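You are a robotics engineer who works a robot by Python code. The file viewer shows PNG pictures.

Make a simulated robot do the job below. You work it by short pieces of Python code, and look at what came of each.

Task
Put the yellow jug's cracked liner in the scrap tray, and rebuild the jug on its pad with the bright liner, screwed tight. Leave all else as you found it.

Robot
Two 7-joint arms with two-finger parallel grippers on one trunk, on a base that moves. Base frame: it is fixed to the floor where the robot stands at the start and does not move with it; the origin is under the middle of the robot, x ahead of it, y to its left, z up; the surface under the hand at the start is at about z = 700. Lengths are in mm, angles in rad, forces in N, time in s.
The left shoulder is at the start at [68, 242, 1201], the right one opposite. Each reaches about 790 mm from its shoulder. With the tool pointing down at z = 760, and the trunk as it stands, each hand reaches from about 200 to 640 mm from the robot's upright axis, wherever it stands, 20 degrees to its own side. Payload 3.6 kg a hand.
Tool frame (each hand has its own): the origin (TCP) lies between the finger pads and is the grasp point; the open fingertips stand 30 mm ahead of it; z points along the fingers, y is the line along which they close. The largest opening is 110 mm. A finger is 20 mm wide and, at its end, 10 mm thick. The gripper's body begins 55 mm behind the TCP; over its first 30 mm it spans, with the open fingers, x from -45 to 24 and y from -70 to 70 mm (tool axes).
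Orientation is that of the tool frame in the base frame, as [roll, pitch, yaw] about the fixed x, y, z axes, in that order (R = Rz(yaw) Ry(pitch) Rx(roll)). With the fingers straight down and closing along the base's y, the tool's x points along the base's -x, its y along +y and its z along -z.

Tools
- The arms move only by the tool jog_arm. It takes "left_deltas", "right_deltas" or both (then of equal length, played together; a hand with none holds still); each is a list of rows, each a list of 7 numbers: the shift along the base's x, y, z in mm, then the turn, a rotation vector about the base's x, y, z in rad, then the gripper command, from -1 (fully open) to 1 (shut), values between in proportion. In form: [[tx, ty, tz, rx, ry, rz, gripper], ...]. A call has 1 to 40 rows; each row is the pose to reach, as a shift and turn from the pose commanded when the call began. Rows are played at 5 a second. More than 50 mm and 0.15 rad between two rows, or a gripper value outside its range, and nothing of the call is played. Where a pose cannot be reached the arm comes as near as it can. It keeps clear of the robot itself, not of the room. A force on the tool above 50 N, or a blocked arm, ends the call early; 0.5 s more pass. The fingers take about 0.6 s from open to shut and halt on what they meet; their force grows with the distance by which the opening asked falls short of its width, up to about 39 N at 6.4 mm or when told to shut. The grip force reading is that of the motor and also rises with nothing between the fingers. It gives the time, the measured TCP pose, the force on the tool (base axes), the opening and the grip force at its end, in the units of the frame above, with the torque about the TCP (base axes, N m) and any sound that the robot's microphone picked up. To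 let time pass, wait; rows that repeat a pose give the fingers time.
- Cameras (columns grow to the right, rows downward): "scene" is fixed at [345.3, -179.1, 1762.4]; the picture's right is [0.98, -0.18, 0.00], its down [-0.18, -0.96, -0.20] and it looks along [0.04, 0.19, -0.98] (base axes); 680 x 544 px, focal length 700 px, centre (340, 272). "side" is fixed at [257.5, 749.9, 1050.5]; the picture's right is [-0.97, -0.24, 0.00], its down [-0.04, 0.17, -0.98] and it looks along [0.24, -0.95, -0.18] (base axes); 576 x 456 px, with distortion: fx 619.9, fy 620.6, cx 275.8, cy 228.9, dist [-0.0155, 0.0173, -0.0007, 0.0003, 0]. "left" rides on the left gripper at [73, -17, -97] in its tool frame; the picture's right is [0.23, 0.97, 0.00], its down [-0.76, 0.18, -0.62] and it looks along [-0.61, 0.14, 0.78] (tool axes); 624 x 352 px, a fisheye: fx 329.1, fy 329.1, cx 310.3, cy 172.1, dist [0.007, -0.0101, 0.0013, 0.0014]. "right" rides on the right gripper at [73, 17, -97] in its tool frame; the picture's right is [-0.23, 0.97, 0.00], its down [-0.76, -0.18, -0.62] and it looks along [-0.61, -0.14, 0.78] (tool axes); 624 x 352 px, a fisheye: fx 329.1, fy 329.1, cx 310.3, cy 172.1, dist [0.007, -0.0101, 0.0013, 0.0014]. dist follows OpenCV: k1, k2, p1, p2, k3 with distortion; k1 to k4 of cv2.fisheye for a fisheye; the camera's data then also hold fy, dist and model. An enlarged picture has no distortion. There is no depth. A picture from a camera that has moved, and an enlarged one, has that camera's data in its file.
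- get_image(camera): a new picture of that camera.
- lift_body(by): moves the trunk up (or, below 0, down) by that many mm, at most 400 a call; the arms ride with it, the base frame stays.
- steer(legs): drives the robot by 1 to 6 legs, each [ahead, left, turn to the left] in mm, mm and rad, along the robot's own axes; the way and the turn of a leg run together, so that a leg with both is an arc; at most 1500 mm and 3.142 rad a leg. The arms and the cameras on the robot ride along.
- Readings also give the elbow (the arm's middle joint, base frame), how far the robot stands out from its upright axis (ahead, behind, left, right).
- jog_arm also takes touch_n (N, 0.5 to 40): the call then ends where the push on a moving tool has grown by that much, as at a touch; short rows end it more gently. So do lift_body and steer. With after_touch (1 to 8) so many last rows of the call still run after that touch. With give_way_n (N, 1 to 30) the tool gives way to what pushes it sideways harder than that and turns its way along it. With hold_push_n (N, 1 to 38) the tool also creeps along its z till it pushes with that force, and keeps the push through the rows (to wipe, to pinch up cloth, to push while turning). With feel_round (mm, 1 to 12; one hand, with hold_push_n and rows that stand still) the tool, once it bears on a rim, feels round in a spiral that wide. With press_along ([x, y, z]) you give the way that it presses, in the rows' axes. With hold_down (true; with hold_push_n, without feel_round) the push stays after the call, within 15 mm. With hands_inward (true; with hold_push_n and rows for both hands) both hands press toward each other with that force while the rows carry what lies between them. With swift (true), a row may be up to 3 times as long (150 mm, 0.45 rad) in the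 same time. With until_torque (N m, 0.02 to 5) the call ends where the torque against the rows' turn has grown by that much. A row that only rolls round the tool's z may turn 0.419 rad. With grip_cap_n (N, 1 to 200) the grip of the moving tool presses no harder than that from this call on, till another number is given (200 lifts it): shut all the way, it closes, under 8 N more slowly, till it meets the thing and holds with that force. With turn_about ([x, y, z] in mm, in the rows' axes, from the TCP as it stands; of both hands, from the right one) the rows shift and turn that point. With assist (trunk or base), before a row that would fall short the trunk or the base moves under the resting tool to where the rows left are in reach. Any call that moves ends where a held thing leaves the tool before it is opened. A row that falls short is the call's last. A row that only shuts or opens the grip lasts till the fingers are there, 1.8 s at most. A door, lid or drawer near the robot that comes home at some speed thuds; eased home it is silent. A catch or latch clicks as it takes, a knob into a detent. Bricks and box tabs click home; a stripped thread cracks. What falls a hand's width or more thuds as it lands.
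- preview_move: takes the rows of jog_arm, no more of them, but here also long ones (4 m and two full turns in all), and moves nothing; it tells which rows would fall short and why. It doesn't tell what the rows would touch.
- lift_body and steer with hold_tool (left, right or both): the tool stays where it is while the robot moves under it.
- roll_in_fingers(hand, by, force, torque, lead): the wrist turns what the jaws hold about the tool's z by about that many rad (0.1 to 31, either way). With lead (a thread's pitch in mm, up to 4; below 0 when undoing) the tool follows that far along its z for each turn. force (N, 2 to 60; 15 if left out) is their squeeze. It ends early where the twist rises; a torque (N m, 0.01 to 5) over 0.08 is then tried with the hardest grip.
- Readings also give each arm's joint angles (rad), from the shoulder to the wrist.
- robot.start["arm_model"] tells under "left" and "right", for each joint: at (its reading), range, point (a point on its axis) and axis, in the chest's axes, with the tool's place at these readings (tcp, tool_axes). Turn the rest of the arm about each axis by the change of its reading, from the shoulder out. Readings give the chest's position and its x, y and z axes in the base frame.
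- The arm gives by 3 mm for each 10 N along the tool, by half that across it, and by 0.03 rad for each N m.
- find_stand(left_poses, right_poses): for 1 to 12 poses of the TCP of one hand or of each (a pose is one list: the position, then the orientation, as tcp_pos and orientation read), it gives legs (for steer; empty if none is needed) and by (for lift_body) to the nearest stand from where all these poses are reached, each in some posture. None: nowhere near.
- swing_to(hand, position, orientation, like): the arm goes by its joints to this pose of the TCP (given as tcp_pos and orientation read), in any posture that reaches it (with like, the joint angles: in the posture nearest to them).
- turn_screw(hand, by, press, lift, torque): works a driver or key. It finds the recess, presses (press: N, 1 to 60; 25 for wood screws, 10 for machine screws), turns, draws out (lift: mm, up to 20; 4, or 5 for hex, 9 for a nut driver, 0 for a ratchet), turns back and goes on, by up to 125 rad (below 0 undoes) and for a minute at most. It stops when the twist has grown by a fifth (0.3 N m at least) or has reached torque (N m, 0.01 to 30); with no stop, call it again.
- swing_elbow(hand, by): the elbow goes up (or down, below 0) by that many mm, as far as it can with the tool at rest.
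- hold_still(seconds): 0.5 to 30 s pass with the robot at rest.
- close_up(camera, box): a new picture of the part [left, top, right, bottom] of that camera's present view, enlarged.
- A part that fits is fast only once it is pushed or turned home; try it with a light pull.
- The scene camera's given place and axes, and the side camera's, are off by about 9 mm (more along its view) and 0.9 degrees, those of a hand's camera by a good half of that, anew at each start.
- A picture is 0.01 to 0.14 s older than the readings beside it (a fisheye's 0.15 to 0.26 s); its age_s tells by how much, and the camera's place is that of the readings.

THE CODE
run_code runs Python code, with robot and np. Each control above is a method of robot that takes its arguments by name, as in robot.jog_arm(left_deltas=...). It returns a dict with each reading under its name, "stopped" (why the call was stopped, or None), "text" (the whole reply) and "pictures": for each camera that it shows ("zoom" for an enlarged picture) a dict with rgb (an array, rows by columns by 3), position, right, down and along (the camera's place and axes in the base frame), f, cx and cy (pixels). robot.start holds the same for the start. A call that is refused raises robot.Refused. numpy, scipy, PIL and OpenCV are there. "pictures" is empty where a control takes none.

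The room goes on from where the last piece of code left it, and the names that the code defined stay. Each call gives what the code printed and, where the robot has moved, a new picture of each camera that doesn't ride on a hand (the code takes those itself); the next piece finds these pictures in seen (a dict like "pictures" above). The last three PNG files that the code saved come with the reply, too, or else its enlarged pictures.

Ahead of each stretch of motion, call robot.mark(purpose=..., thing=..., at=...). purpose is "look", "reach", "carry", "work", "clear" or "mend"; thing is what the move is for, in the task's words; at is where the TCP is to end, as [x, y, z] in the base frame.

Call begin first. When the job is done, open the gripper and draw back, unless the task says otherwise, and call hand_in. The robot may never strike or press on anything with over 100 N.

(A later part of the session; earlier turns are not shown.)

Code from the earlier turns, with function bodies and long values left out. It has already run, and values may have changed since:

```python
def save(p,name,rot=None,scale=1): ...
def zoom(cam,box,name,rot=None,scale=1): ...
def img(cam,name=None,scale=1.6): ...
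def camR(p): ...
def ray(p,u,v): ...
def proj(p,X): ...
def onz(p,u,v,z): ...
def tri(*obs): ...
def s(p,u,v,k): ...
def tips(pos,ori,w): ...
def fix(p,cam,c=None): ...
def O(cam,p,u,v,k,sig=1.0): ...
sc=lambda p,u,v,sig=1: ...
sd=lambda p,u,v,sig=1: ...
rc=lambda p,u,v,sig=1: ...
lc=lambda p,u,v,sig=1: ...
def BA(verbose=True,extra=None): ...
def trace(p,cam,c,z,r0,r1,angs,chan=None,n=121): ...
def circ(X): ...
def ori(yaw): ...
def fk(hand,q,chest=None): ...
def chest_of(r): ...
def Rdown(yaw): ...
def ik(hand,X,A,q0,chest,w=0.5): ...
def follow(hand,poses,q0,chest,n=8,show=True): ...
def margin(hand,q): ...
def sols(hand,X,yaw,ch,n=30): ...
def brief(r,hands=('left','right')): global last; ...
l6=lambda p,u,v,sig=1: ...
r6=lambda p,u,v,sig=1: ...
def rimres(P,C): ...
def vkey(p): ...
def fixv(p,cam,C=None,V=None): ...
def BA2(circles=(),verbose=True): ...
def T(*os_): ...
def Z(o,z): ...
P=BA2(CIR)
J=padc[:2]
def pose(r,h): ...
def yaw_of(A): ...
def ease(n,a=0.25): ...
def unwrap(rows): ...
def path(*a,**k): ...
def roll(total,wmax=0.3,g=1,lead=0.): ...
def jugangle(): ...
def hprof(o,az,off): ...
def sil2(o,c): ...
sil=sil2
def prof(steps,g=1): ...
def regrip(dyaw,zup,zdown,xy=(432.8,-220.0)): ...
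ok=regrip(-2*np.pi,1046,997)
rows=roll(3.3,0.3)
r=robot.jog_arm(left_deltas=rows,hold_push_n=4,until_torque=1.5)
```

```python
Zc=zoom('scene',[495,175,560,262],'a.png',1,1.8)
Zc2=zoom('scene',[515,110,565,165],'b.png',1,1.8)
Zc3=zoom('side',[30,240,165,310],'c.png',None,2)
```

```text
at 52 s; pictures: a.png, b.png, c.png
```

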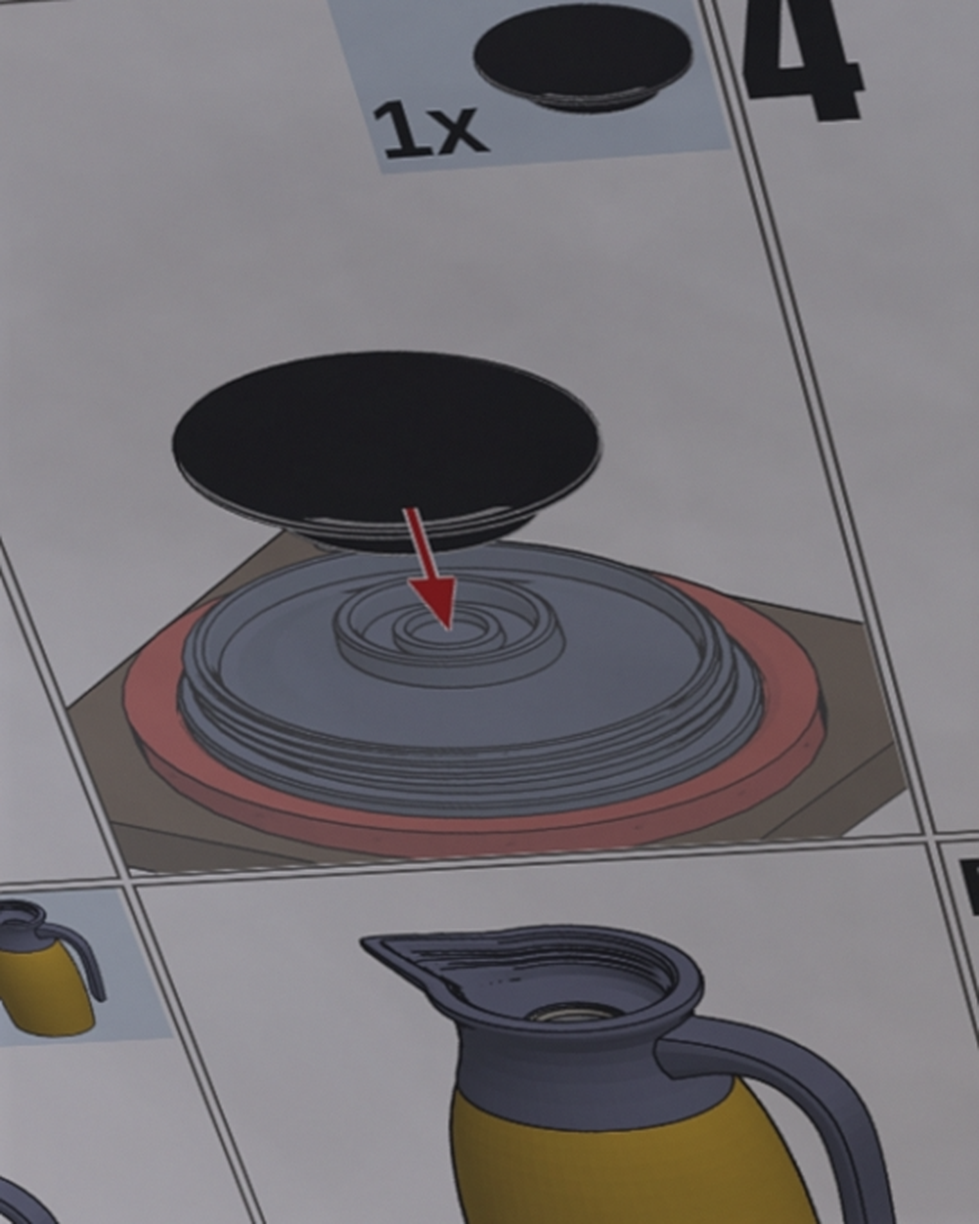

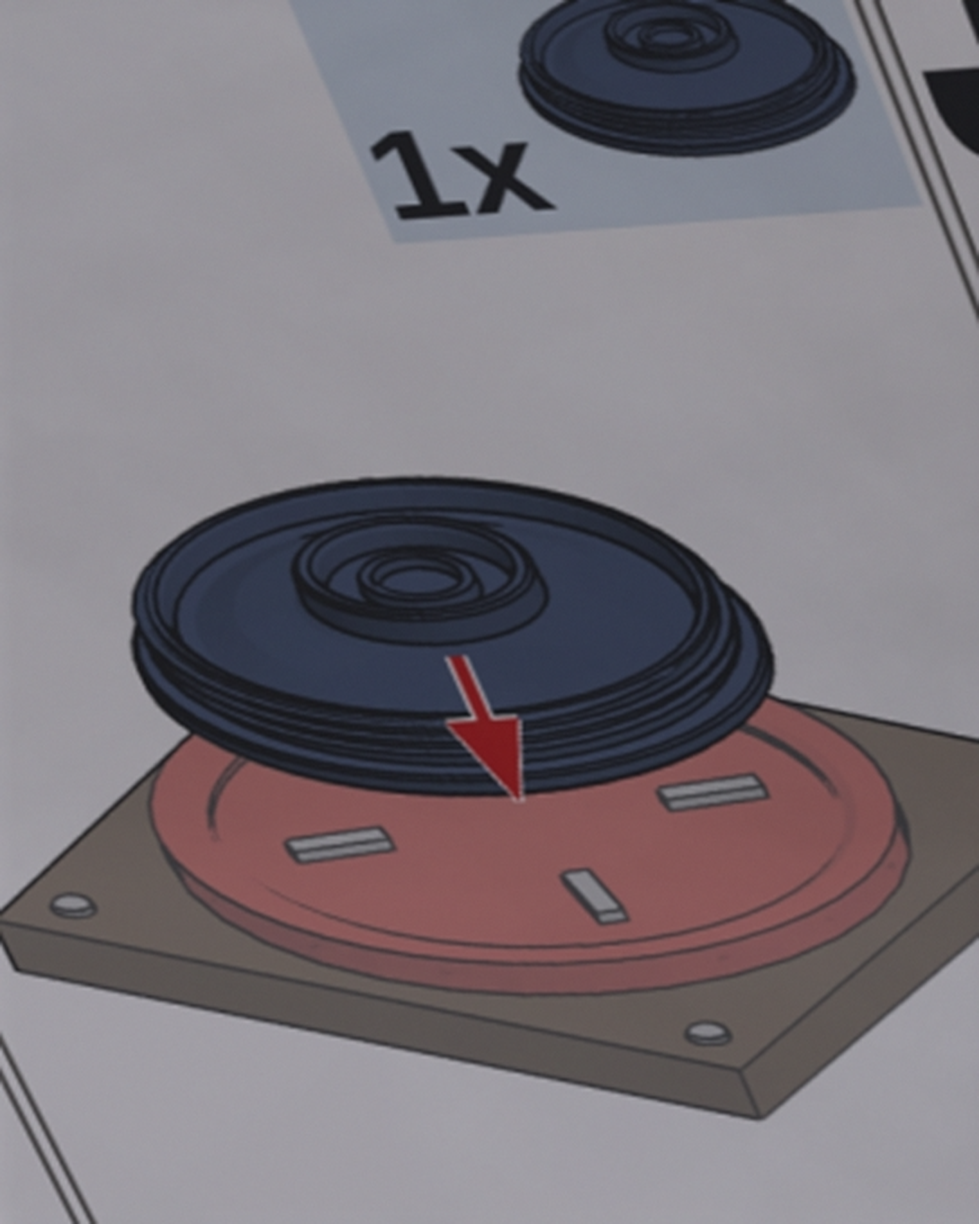

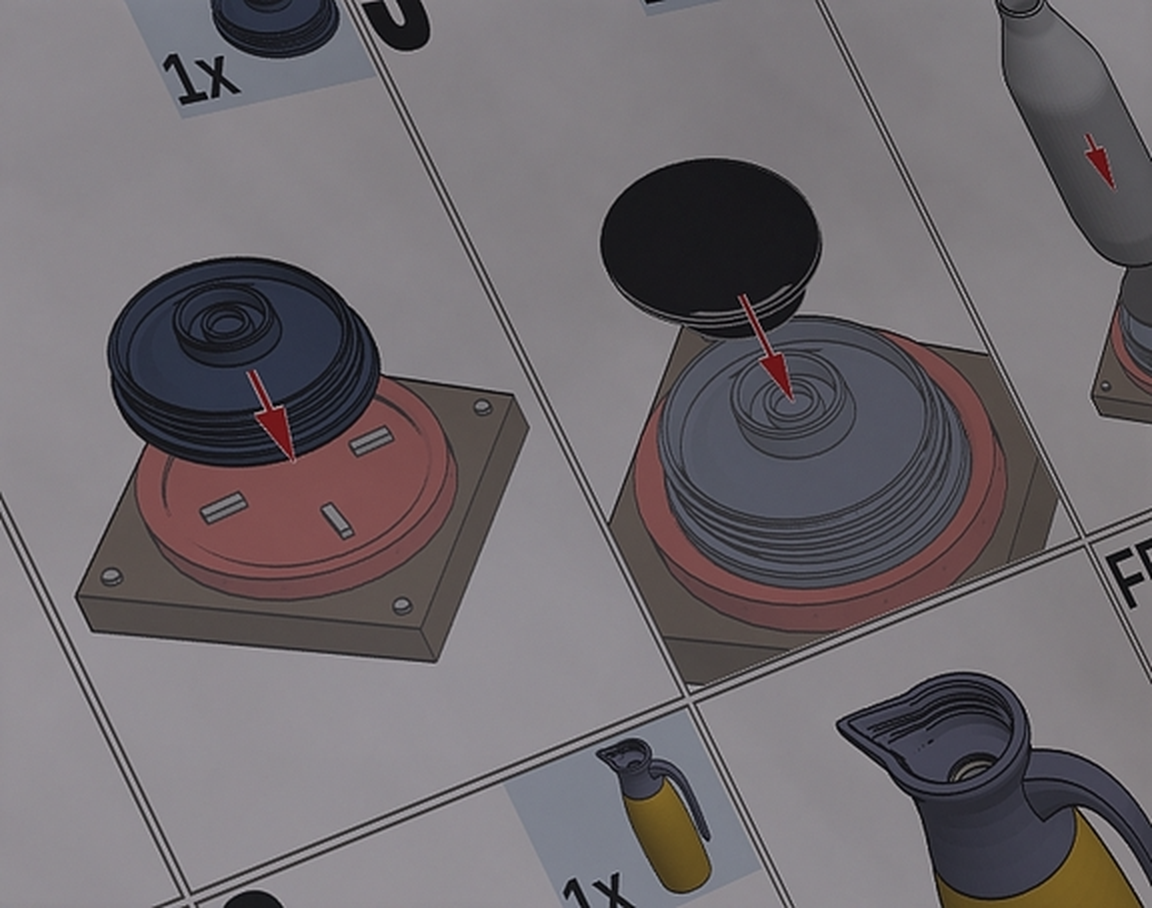

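```python
ok=regrip(-np.pi,1049,1000.5,xy=(432.8,-220.3))
if ok:
    L7=img('left')
    r=robot.jog_arm(left_deltas=roll(1.75,0.25),hold_push_n=3,until_torque=1.5); brief(r,['left'])
L=img('left','a.png')
Zfoot=zoom('side',[265,305,375,355],'c.png',None,1.7)
```

```text
t 54.3 stopped: None
  left [434.7, -219.8, 1046.0] [-3.14, 0.001, -2.163] F [1.0, -0.3, 1.1] T [-0.03, -0.02, 0.01] w 110.0 g 0.1 q [ 1.92  0.03 -2.    1.68  2.19 -1.33  2.9 ]
   left joints allow a turn about the tool's z of [6.283, -0.698]
t 56.9 stopped: None
  left [431.4, -220.8, 1048.9] [-3.134, 0.003, 0.974] F [0.0, -0.1, -0.7] T [-0.01, -0.03, 0.0] w 110.0 g 0.1 q [ 1.5   0.11 -1.54  1.68  2.07 -1.96  0.04]
   left joints allow a turn about the tool's z of [3.491, -3.84]
t 59.5 stopped: None
  left [432.8, -221.0, 1000.3] [-3.141, -0.001, 0.976] F [-0.6, 0.7, -0.6] T [-0.01, -0.01, 0.01] w 110.0 g 0.1 q [ 1.39  0.11 -1.57  1.65  1.92 -1.89 -0.01]
   left joints allow a turn about the tool's z of [3.142, -3.84]
t 60.5 stopped: None
  left [432.4, -220.0, 1001.8] [3.14, -0.001, 0.976] F [1.0, -1.9, 0.7] T [-0.08, -0.02, 0.03] w 101.7 g 38.7 q [ 1.39  0.11 -1.57  1.65  1.92 -1.89 -0.01]
   left joints allow a turn about the tool's z of [3.142, -3.84]
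t 62.7 stopped: None
  left [431.1, -221.3, 1001.6] [-3.138, -0.003, 2.733] F [0.1, -1.8, 4.4] T [-0.2, -0.02, -0.09] w 101.7 g 38.9 q [ 1.59  0.09 -1.79  1.65  1.98 -1.61  1.65]
   left joints allow a turn about the tool's z of [4.887, -2.094]
at 63 s; pictures: scene, side, a.png, c.png
```

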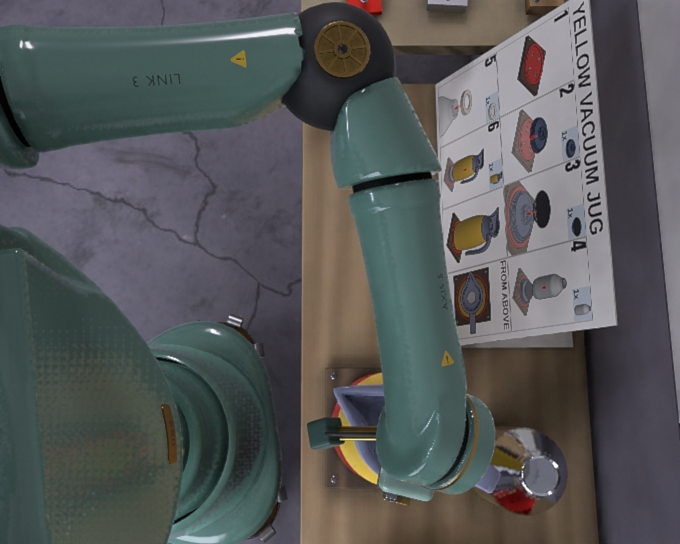

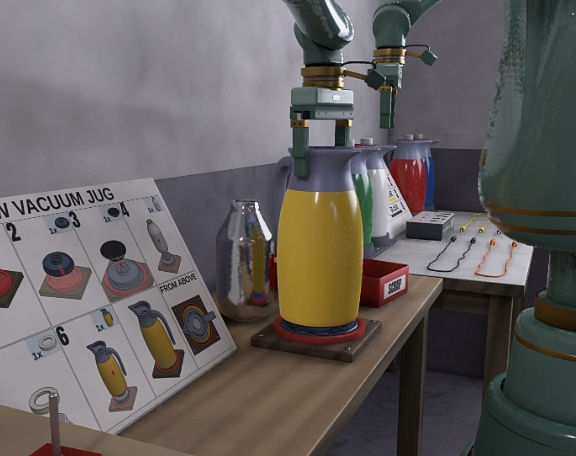

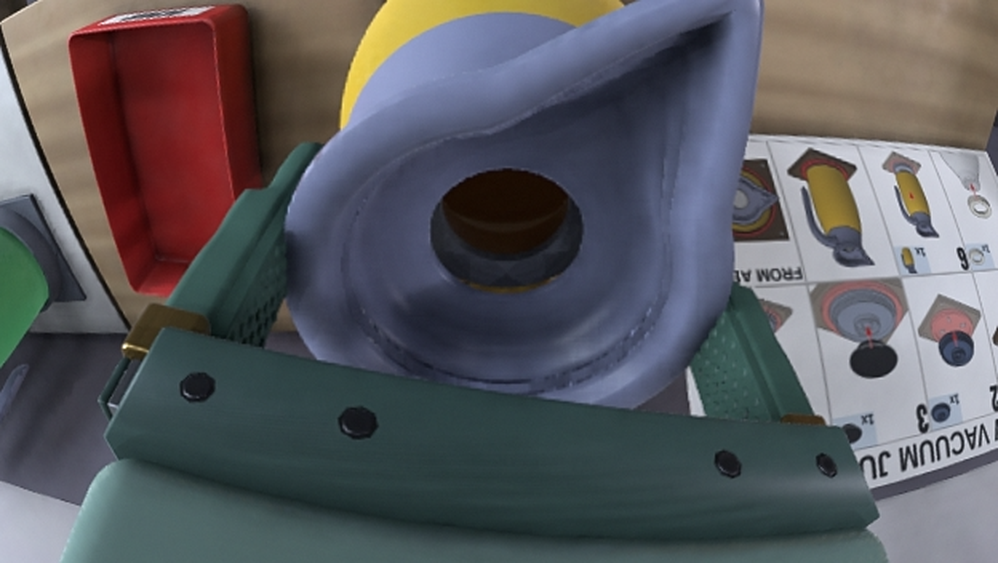

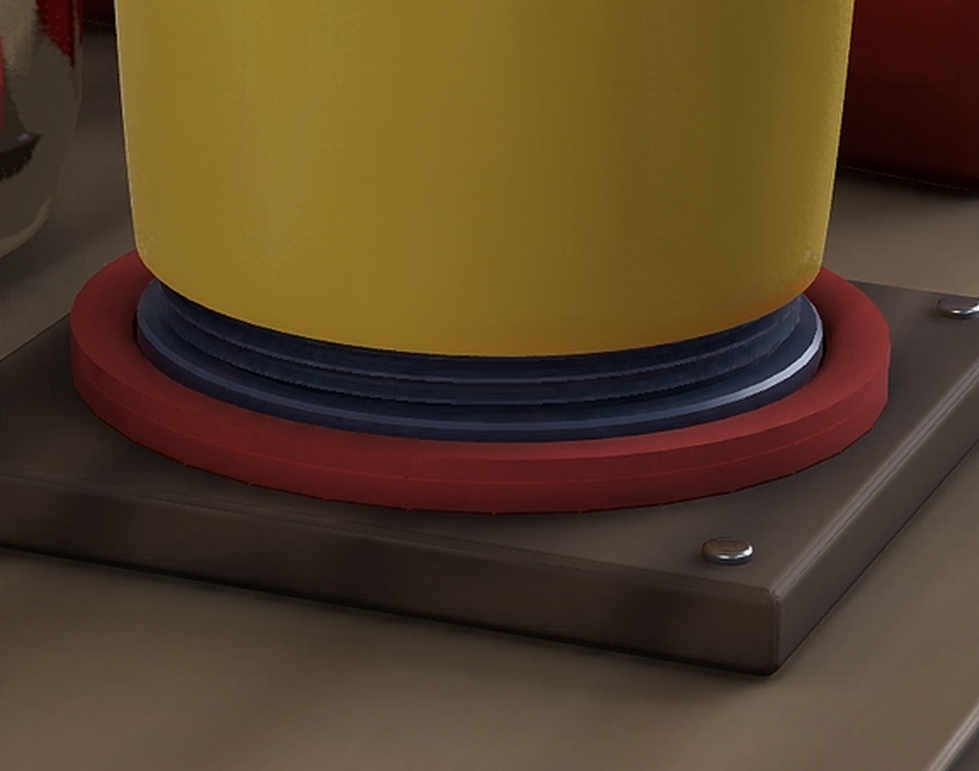

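```python
stOff=last; Zoff=Zfoot; Loff=L
robot.mark(purpose='carry',thing="yellow jug's body, lifted off the liner",at=[440,40,1250])
r=robot.jog_arm(left_deltas=[[0,0,z,0,0,0,1] for z in (1.5,4,8,14,20,24)]); brief(r,['left'])
L=img('left','a.png')
Zfoot=zoom('side',[265,295,375,345],'c.png',None,1.7)
```

```text
t 64.3 stopped: None
  left [432.7, -219.5, 1025.7] [3.136, -0.006, 2.727] F [-0.6, -0.5, -1.7] T [0.04, 0.03, -0.01] w 101.7 g 39.6 q [ 1.64  0.09 -1.78  1.67  2.04 -1.64  1.66]
   left joints allow a turn about the tool's z of [5.061, -2.094]
at 64 s; pictures: scene, side, a.png, c.png
```

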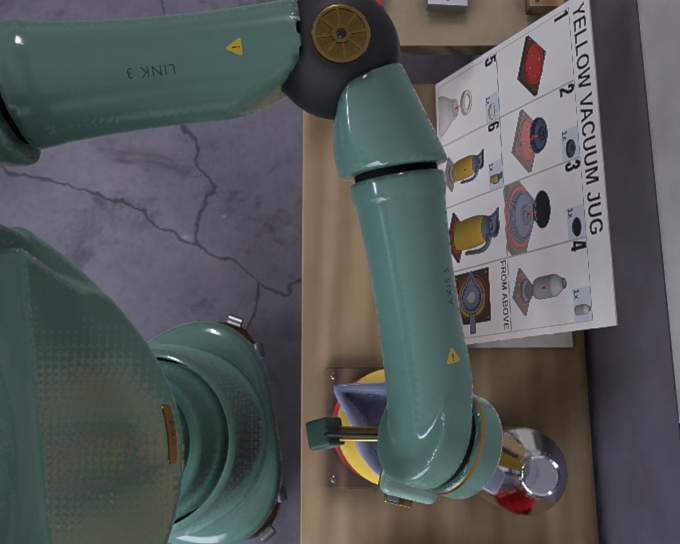

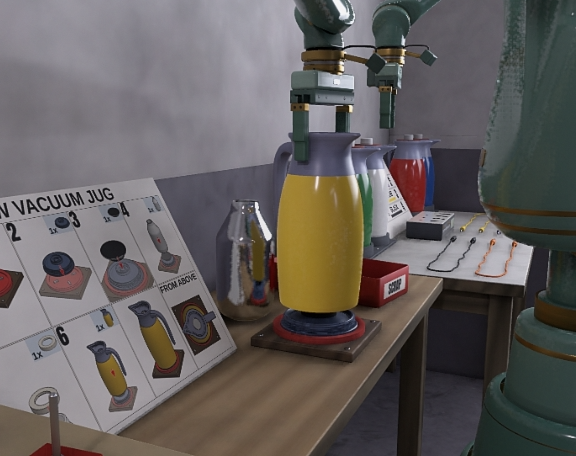

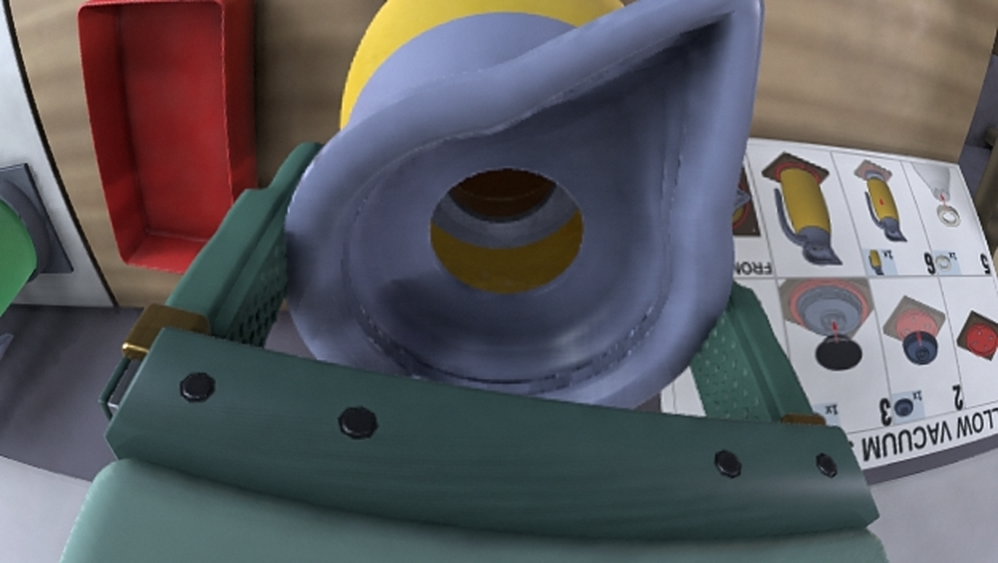

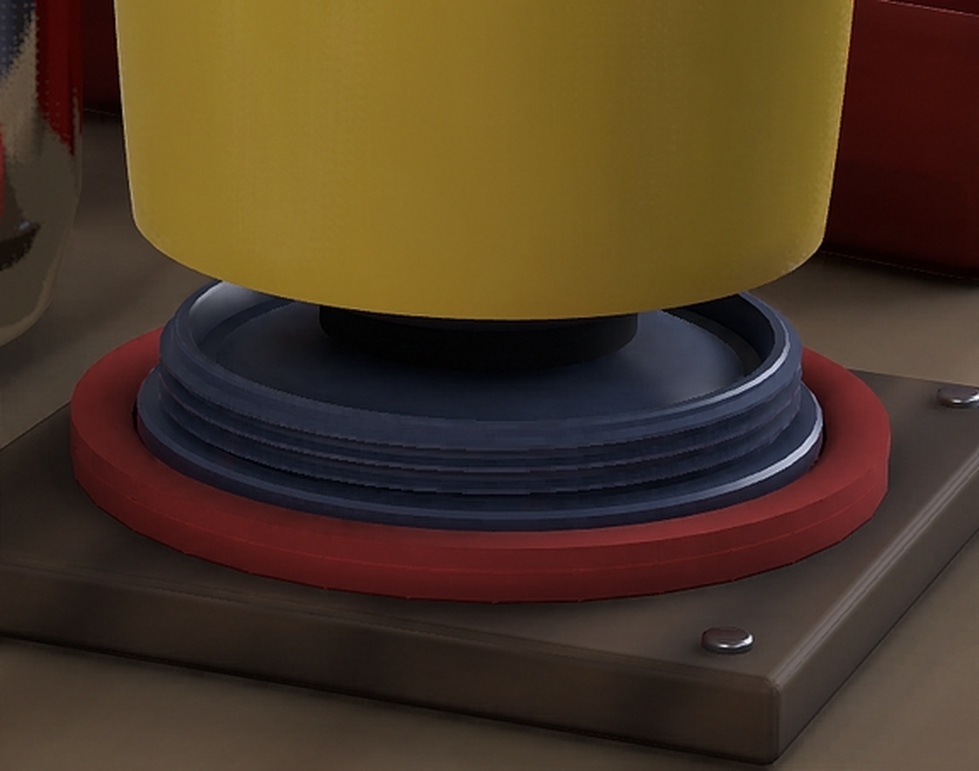

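```python
stUp=last
X0=pose(last,'left')[0]
rows=path('left',[[X0[0],X0[1],1268],[470,50,1268]],g=1,vmax=24,blend=32,level=False)
print(len(rows),np.array(rows)[:,:3].round().tolist())
pv=robot.preview_move(left_deltas=rows)['text']; print(pv)
if pv.startswith('every'):
    r=robot.jog_arm(left_deltas=rows); brief(r); print(r['left_elbow'],r['chest position'])
    L=img('left','a.png')
    Zo=zoom('side',[270,165,375,350],'b.png',None,2)
    Zo2=zoom('scene',[325,365,455,495],'c.png',None,1.5)
```

```text
27 [[0.0, 0.0, 3.0], [0.0, 0.0, 9.0], [0.0, 0.0, 18.0], [0.0, 0.0, 32.0], [0.0, 0.0, 50.0], [0.0, 0.0, 72.0], [0.0, 0.0, 96.0], [0.0, 0.0, 120.0], [0.0, 0.0, 144.0], [0.0, 0.0, 168.0], [0.0, 0.0, 192.0], [0.0, 0.0, 215.0], [1.0, 10.0, 236.0], [5.0, 33.0, 242.0], [8.0, 56.0, 242.0], [11.0, 80.0, 242.0], [14.0, 103.0, 242.0], [18.0, 127.0, 242.0], [21.0, 151.0, 242.0], [24.0, 174.0, 242.0], [27.0, 198.0, 242.0], [30.0, 220.0, 242.0], [33.0, 238.0, 242.0], [35.0, 252.0, 242.0], [36.0, 261.0, 242.0], [37.0, 266.0, 242.0], [37.0, 270.0, 242.0]]
every row is in reach
t 70.0 stopped: None
  left [470.2, 49.4, 1267.0] [3.138, -0.004, 2.727] F [-0.8, 1.0, -2.9] T [0.03, 0.01, -0.01] w 101.7 g 39.2 q [ 2.13  0.83 -1.63  1.81  2.76 -2.23  1.4 ]
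  right [363.4, -625.7, 1070.4] [3.14, -0.005, 3.139] F [-0.1, 0.9, -0.1] T [-0.01, 0.02, -0.01] w 109.8 g 0.1 q [-0.06  2.12 -0.33  2.14 -1.57  1.06 -3.01]
   left joints allow a turn about the tool's z of [4.538, -2.269]
[297.2, 271.8, 1389.4] [73.1, -179.5, 1281.6]
at 70 s; pictures: scene, side, a.png, b.png, c.png
```

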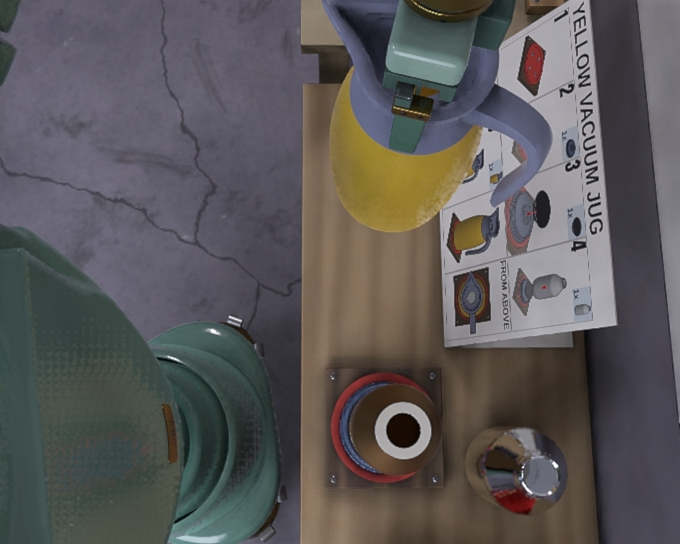

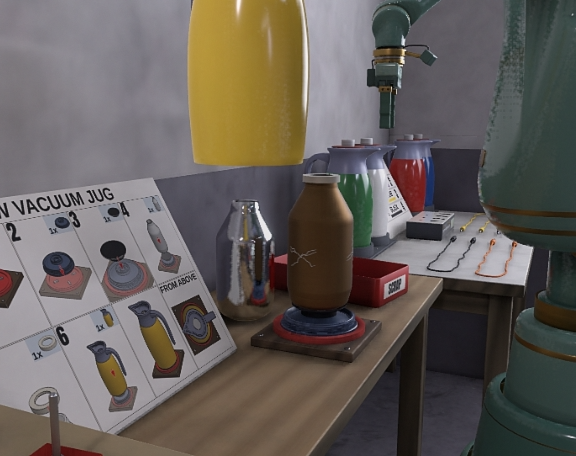

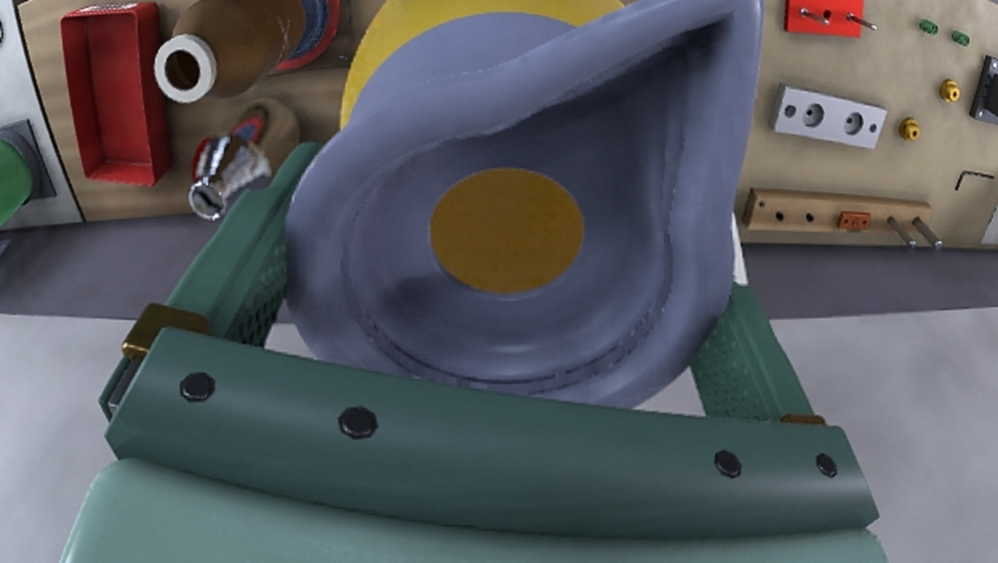

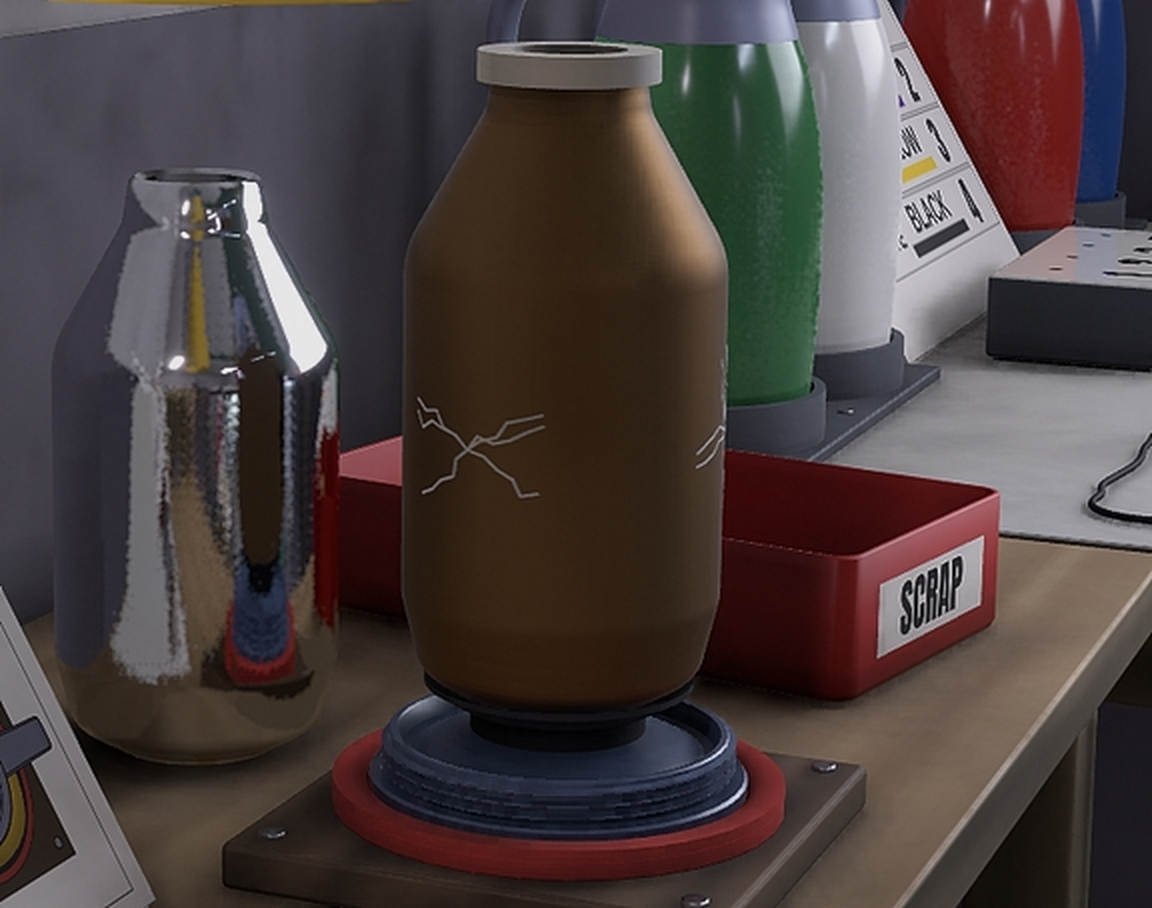

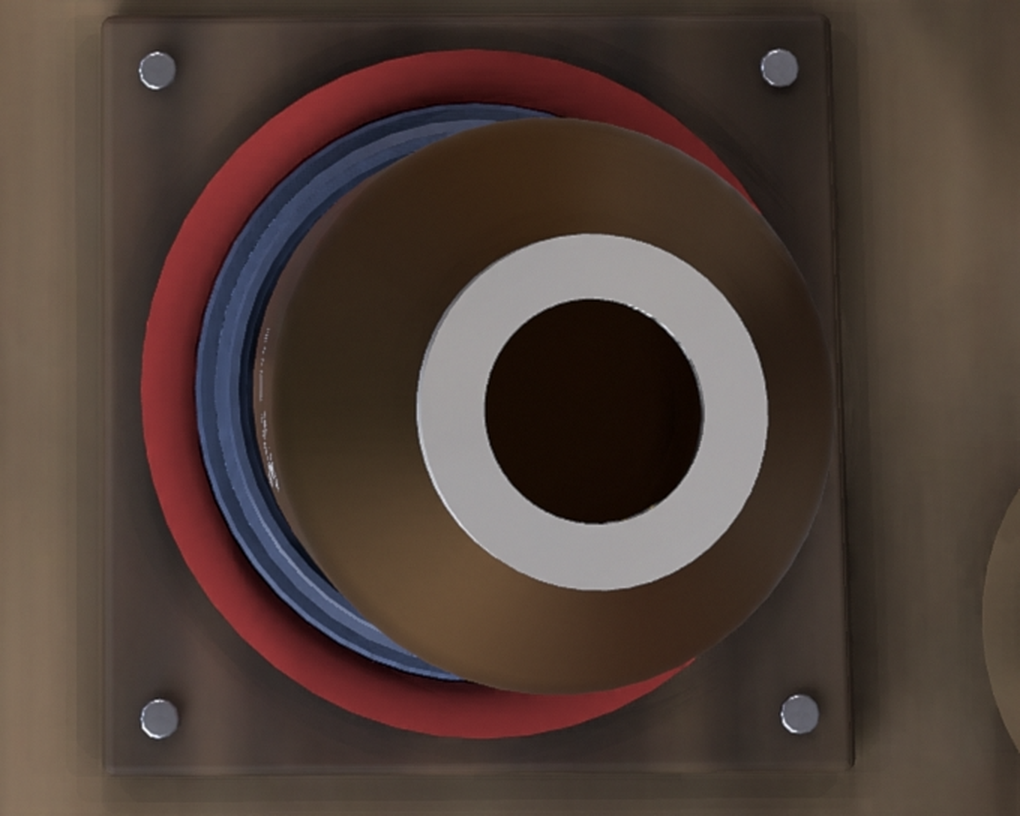

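```python
Lhold=L
Zn=zoom('side',[297,165,345,203],'a.png',None,1.7)
Zb=zoom('side',[280,285,360,345],'b.png',None,1.7)
d2=lambda p,u,v,sig=1:O('side',p,u,v,2,sig)
for a,b in [((477,50),(662,52)),((477,80),(662,83)),((490,92),(648,94)),((485,108),(652,110)),((406,265),(728,270)),((402,590),(721,600)),((424,680),(694,686)),((470,722),(645,728))]:
    print(sil(d2(Zo,*a),J),sil(d2(Zo,*b),J))
for z in (958,):
    print('ring',circ(trace(Zo2,'scene',J,z,26,34,np.radians(np.arange(-80,90,10))))[0],circ(trace(Zo2,'scene',J,z,15,23,np.radians(np.arange(0,360,10))))[0])
print('ring c',T(sc(Zo2,594,411),d2(Zo,570,50)))
print('new liner',[sil(d2(Zo,*a),P['lt']) for a in [(132,178),(261,180),(53,370),(340,375)]])
```

```text
(29.9, 969.5) (-29.7, 969.5)
(29.7, 959.8) (-29.9, 959.5)
(25.5, 955.9) (-25.5, 955.9)
(27.0, 950.7) (-26.9, 950.7)
(52.3, 899.1) (-52.5, 899.1)
(52.8, 789.6) (-53.0, 788.7)
(45.2, 758.5) (-44.8, 758.7)
(29.6, 743.9) (-28.9, 743.4)
ring [ 433.75 -219.94   30.15] [ 433.56 -219.95   19.03]
ring c (array([ 432.52, -219.5 ,  969.8 ]), [0.1, 0.1])
new liner [(24.1, 913.2), (-22.6, 912.3), (53.4, 842.9), (-51.6, 840.5)]
at 70 s; pictures: a.png, b.png
```

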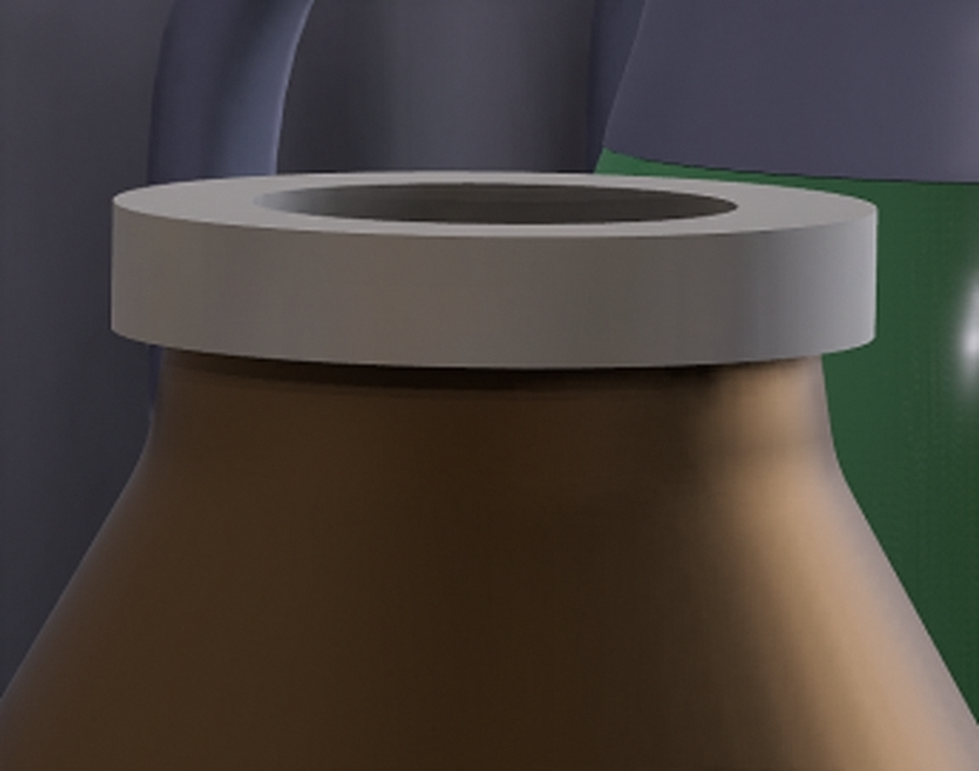

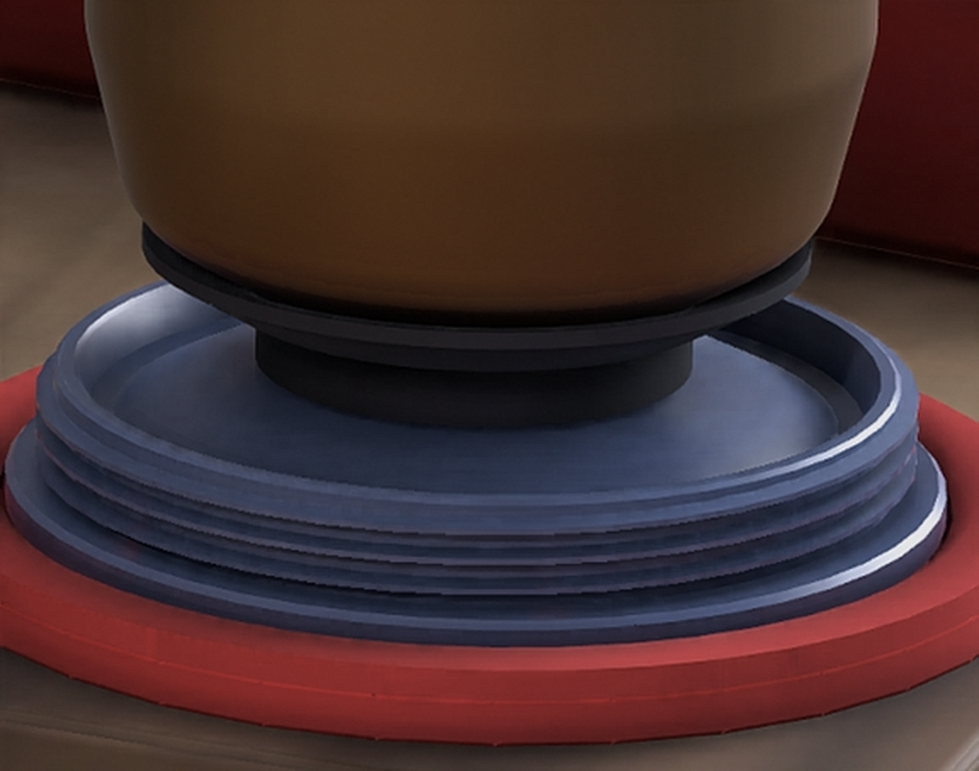

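```python
ch=chest_of(last); qR=np.array(last['right_joint angles'])
YR=np.radians(170)
rows=path('right',[[433,-220,1030]],dyaw=YR-np.pi,g=-0.55,g0=-1)
print(robot.preview_move(right_deltas=rows)['text'])
qg,e=ik('right',np.array([420,-260,1060.]),Rdown(YR),[1.6,0.4,-1.7,1.94,-2.3,1.7,-1.9],ch); print(qg,e)
for t in np.linspace(0,1,11):
    X,A,pts=fk('right',qR+(qg-qR)*t,ch); print(round(t,1),X.round(),A[:,2],'elbow',pts[3].round())
follow('right',[[0,0,0,YR],[433,-220,991,YR],[420,-367,731,YR],[433,-220,980,YR],[450,-520,930,YR],[583,-300,928,YR],[583,-300,1010,YR]],qg,ch);
```

```text
right hand would fall short: row 10, 11, 12, 13, 14 (row 10: joint 1, 2 at its end (1 is at the shoulder); short by 8.0 mm and 0.0 rad; another posture of the arm reaches the last pose; with assist the robot looks for a place from which the rows are in reach)
[ 1.64  0.5  -1.66  2.03 -2.18  1.8  -2.  ] 0.00021159443915436883
0.0 [ 363. -624. 1070.] [-0.  0. -1.] elbow [ 140. -692. 1431.]
0.1 [ 354. -621. 1052.] [ 0.01  0.1  -0.99] elbow [ 113. -715. 1388.]
0.2 [ 353. -601. 1030.] [ 0.02  0.21 -0.98] elbow [ 103. -729. 1339.]
0.3 [ 361. -565. 1011.] [ 0.01  0.31 -0.95] elbow [ 111. -734. 1289.]
0.4 [ 374. -518.  999.] [-0.02  0.39 -0.92] elbow [ 134. -730. 1246.]
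0.5 [ 389. -464.  997.] [-0.07  0.44 -0.9 ] elbow [ 171. -717. 1212.]
0.6 [ 402. -410. 1003.] [-0.11  0.44 -0.89] elbow [ 216. -695. 1194.]
0.7 [ 410. -360. 1014.] [-0.15  0.39 -0.91] elbow [ 265. -666. 1191.]
0.8 [ 414. -316. 1029.] [-0.15  0.3  -0.94] elbow [ 312. -631. 1206.]
0.9 [ 417. -283. 1045.] [-0.1   0.16 -0.98] elbow [ 351. -590. 1235.]
1.0 [ 420. -260. 1060.] [ 0.  0. -1.] elbow [ 379. -545. 1275.]
right [ 433.   -220.    991.      2.97] [ 1.51  0.35 -1.73  1.85 -2.27  1.69 -1.96] err 0.0 elbow [ 391. -502. 1233.]
right [ 420.   -367.    731.      2.97] [ 0.99  0.55 -1.84  1.44 -2.45  1.11 -2.11] err 0.0 elbow [ 308. -562. 1103.]
right [ 433.   -220.    980.      2.97] [ 1.49  0.34 -1.75  1.84 -2.28  1.67 -1.95] err 0.0 elbow [ 390. -500. 1227.]
right [ 450.   -520.    930.      2.97] [ 1.37  1.12 -1.75  1.86 -2.23  1.42 -2.58] err 0.0 elbow [ 244. -690. 1231.]
right [ 583.   -300.    928.      2.97] [ 1.39  0.33 -1.69  1.18 -2.17  1.54 -2.54] err 0.0 elbow [ 386. -495. 1201.]
right [ 583.   -300.   1010.      2.97] [ 1.55  0.38 -1.68  1.3  -2.13  1.69 -2.55] err 0.0 elbow [ 390. -510. 1248.]
at 70 s; pictures: scene, side
```

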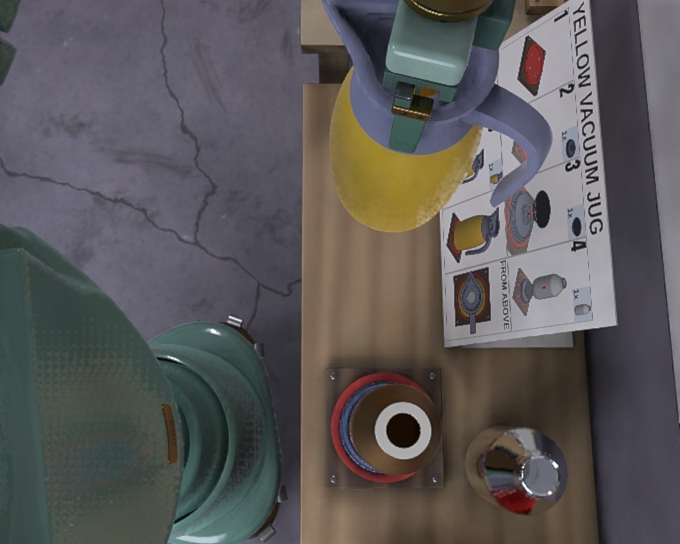

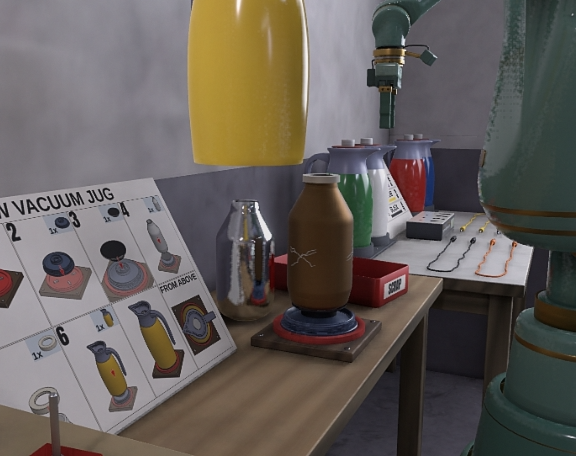

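```python
tgt=np.array([426,-240,1075.])
qg,e=ik('right',tgt,Rdown(YR),[1.7,0.45,-1.7,1.94,-2.2,1.75,-1.95],ch); print(qg,e)
print(min(fk('right',qR+(qg-qR)*t,ch)[0][2] for t in np.linspace(0,1,21)))
robot.mark(purpose='reach',thing='seal ring on the cracked liner',at=[433,-220,991])
r=robot.swing_to(hand='right',position=tgt.tolist(),orientation=ori(YR),like=qg.tolist()); brief(r); print(r['right_elbow'])
R3=img('right','a.png')
```

```text
[ 1.69  0.43 -1.67  1.97 -2.12  1.79 -1.99] 9.632326456963881e-05
1000.671753869898
t 73.7 stopped: None
  left [470.2, 49.6, 1267.0] [3.138, -0.004, 2.727] F [0.1, 0.6, -2.0] T [-0.01, 0.02, 0.01] w 101.7 g 38.6 q [ 2.13  0.83 -1.63  1.81  2.76 -2.23  1.4 ]
  right [427.1, -241.4, 1074.3] [-3.137, 0.001, 2.967] F [-0.5, 0.5, 0.5] T [0.0, 0.0, 0.02] w 109.8 g 0.0 q [ 1.7   0.43 -1.68  1.97 -2.12  1.78 -1.98]
[388.2, -523.7, 1293.4]
at 74 s; pictures: scene, side, a.png
```

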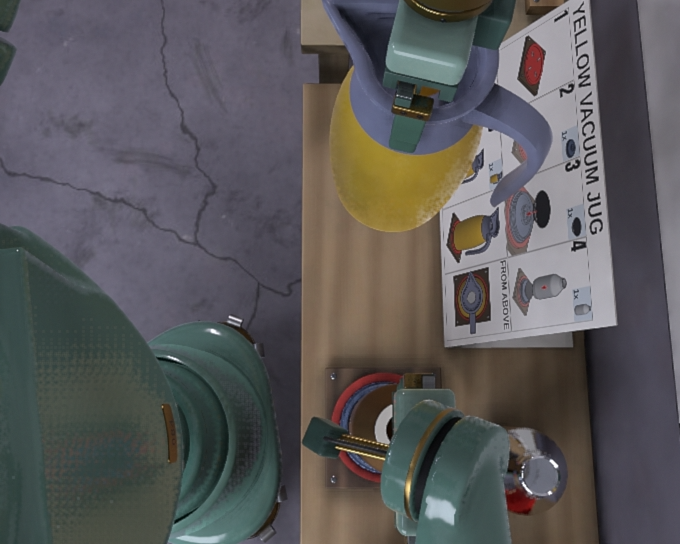

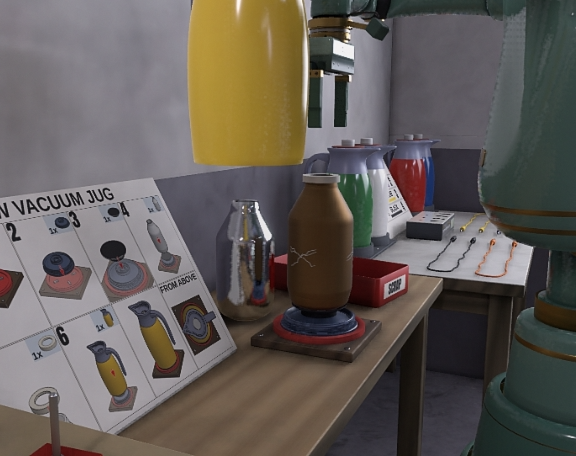

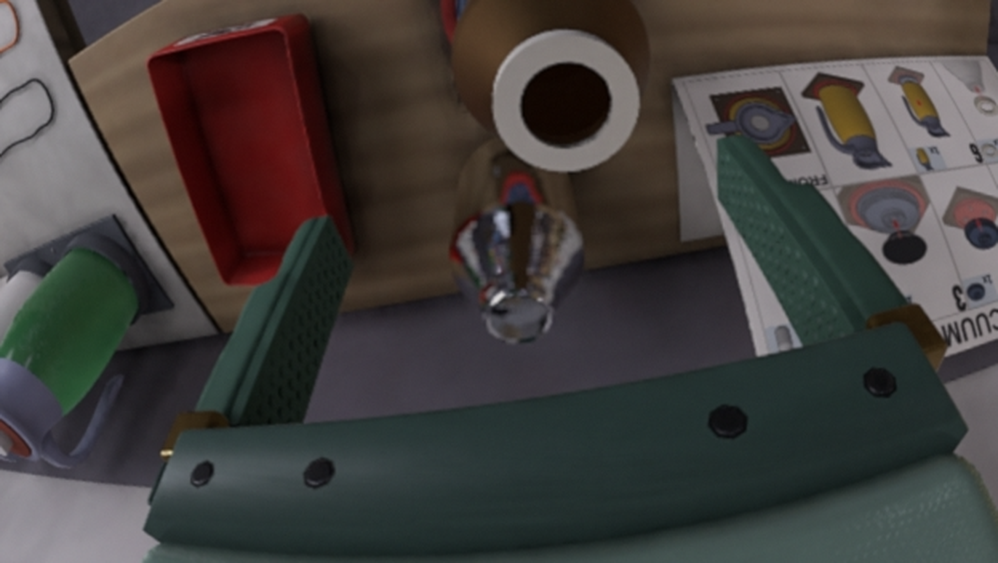

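```python
def G(w): return 1-2*w/110
ZR6=zoom('right',[290,0,420,125],'a.png',None,1.6)
c1=circ(trace(ZR6,'right',J,969.6,26,35,np.radians(np.arange(-90,91,10))))[0]
c2=circ(trace(ZR6,'right',J,969.6,15,23,np.radians(np.arange(90,271,10))))[0]
print(c1,c2)
ZR7=robot.close_up(camera='right',box=[270,120,380,230])['pictures']['zoom']; save(ZR7,'b.png',None,1.6)
```

```text
[ 434.87 -222.07   29.58] [ 434.61 -222.07   18.74]
at 74 s; pictures: a.png, b.png
```

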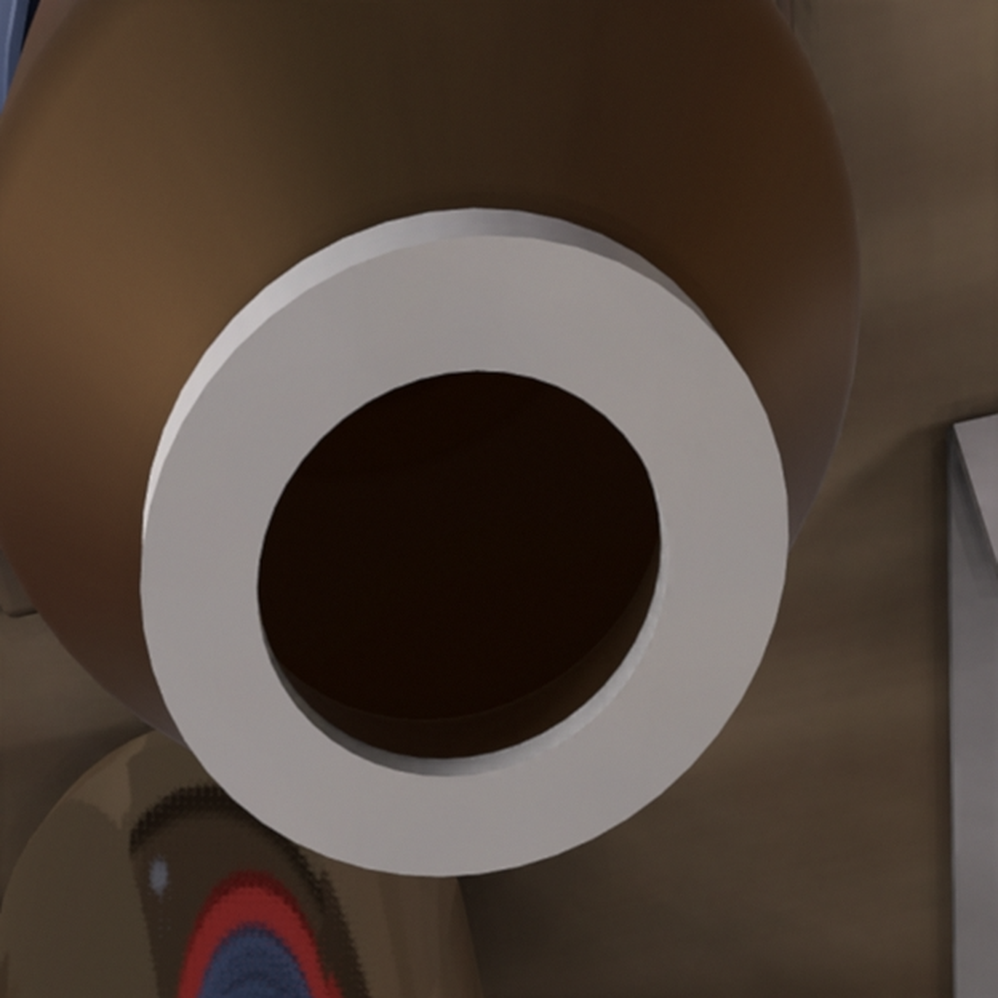

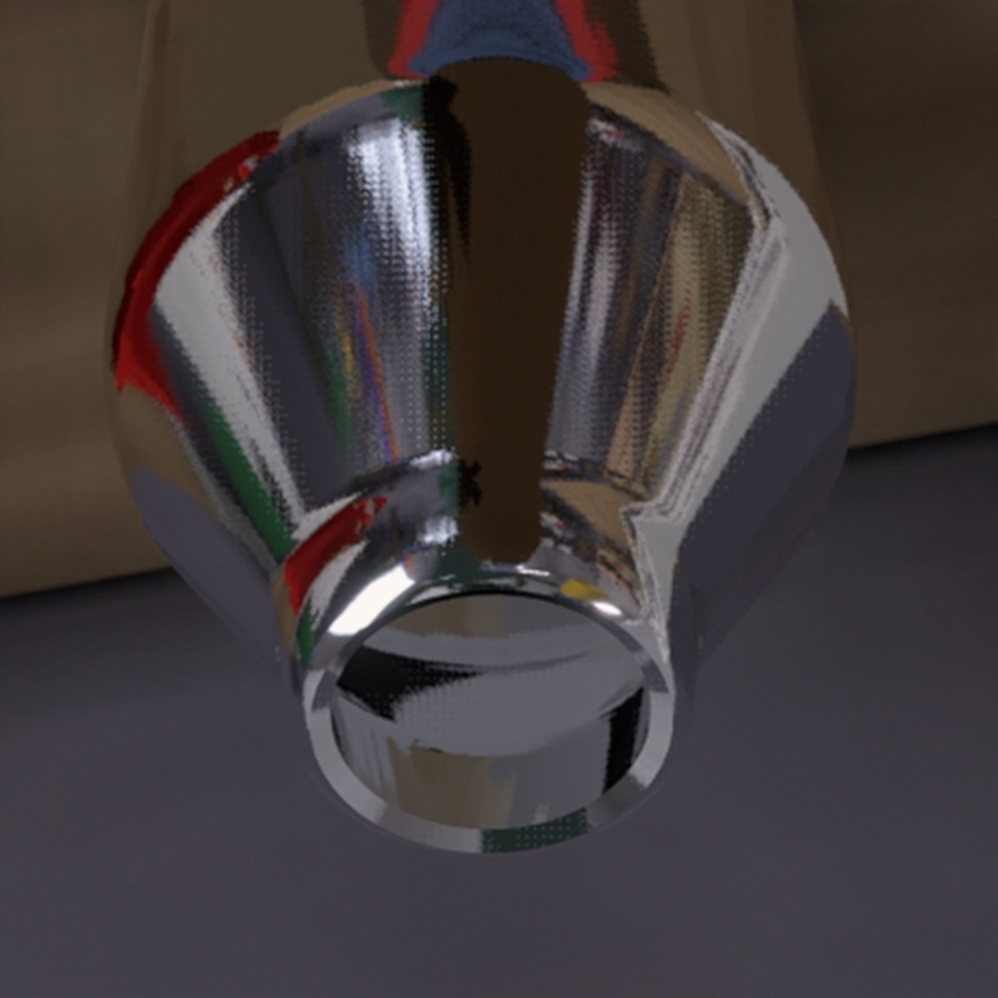

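```python
rows=path('right',[[434.3,-221.7,1020],[434.3,-221.7,991]],g0=-1,g=G(76),vmax=16,blend=20,gspan=(0,0.7))
r=robot.jog_arm(right_deltas=rows); brief(r,['right'])
Zn1=zoom('side',[297,155,345,193],'a.png',None,1.7)
R4=img('right','b.png')
```

```text
t 76.3 stopped: None
  right [431.8, -220.0, 993.3] [3.14, 0.0, 2.967] F [0.0, -0.1, 0.0] T [-0.01, -0.01, 0.01] w 76.1 g 0.0 q [ 1.54  0.35 -1.77  1.85 -2.23  1.64 -1.93]
   right joints allow a turn about the tool's z of [5.411, -1.222]
at 76 s; pictures: scene, side, a.png, b.png
```

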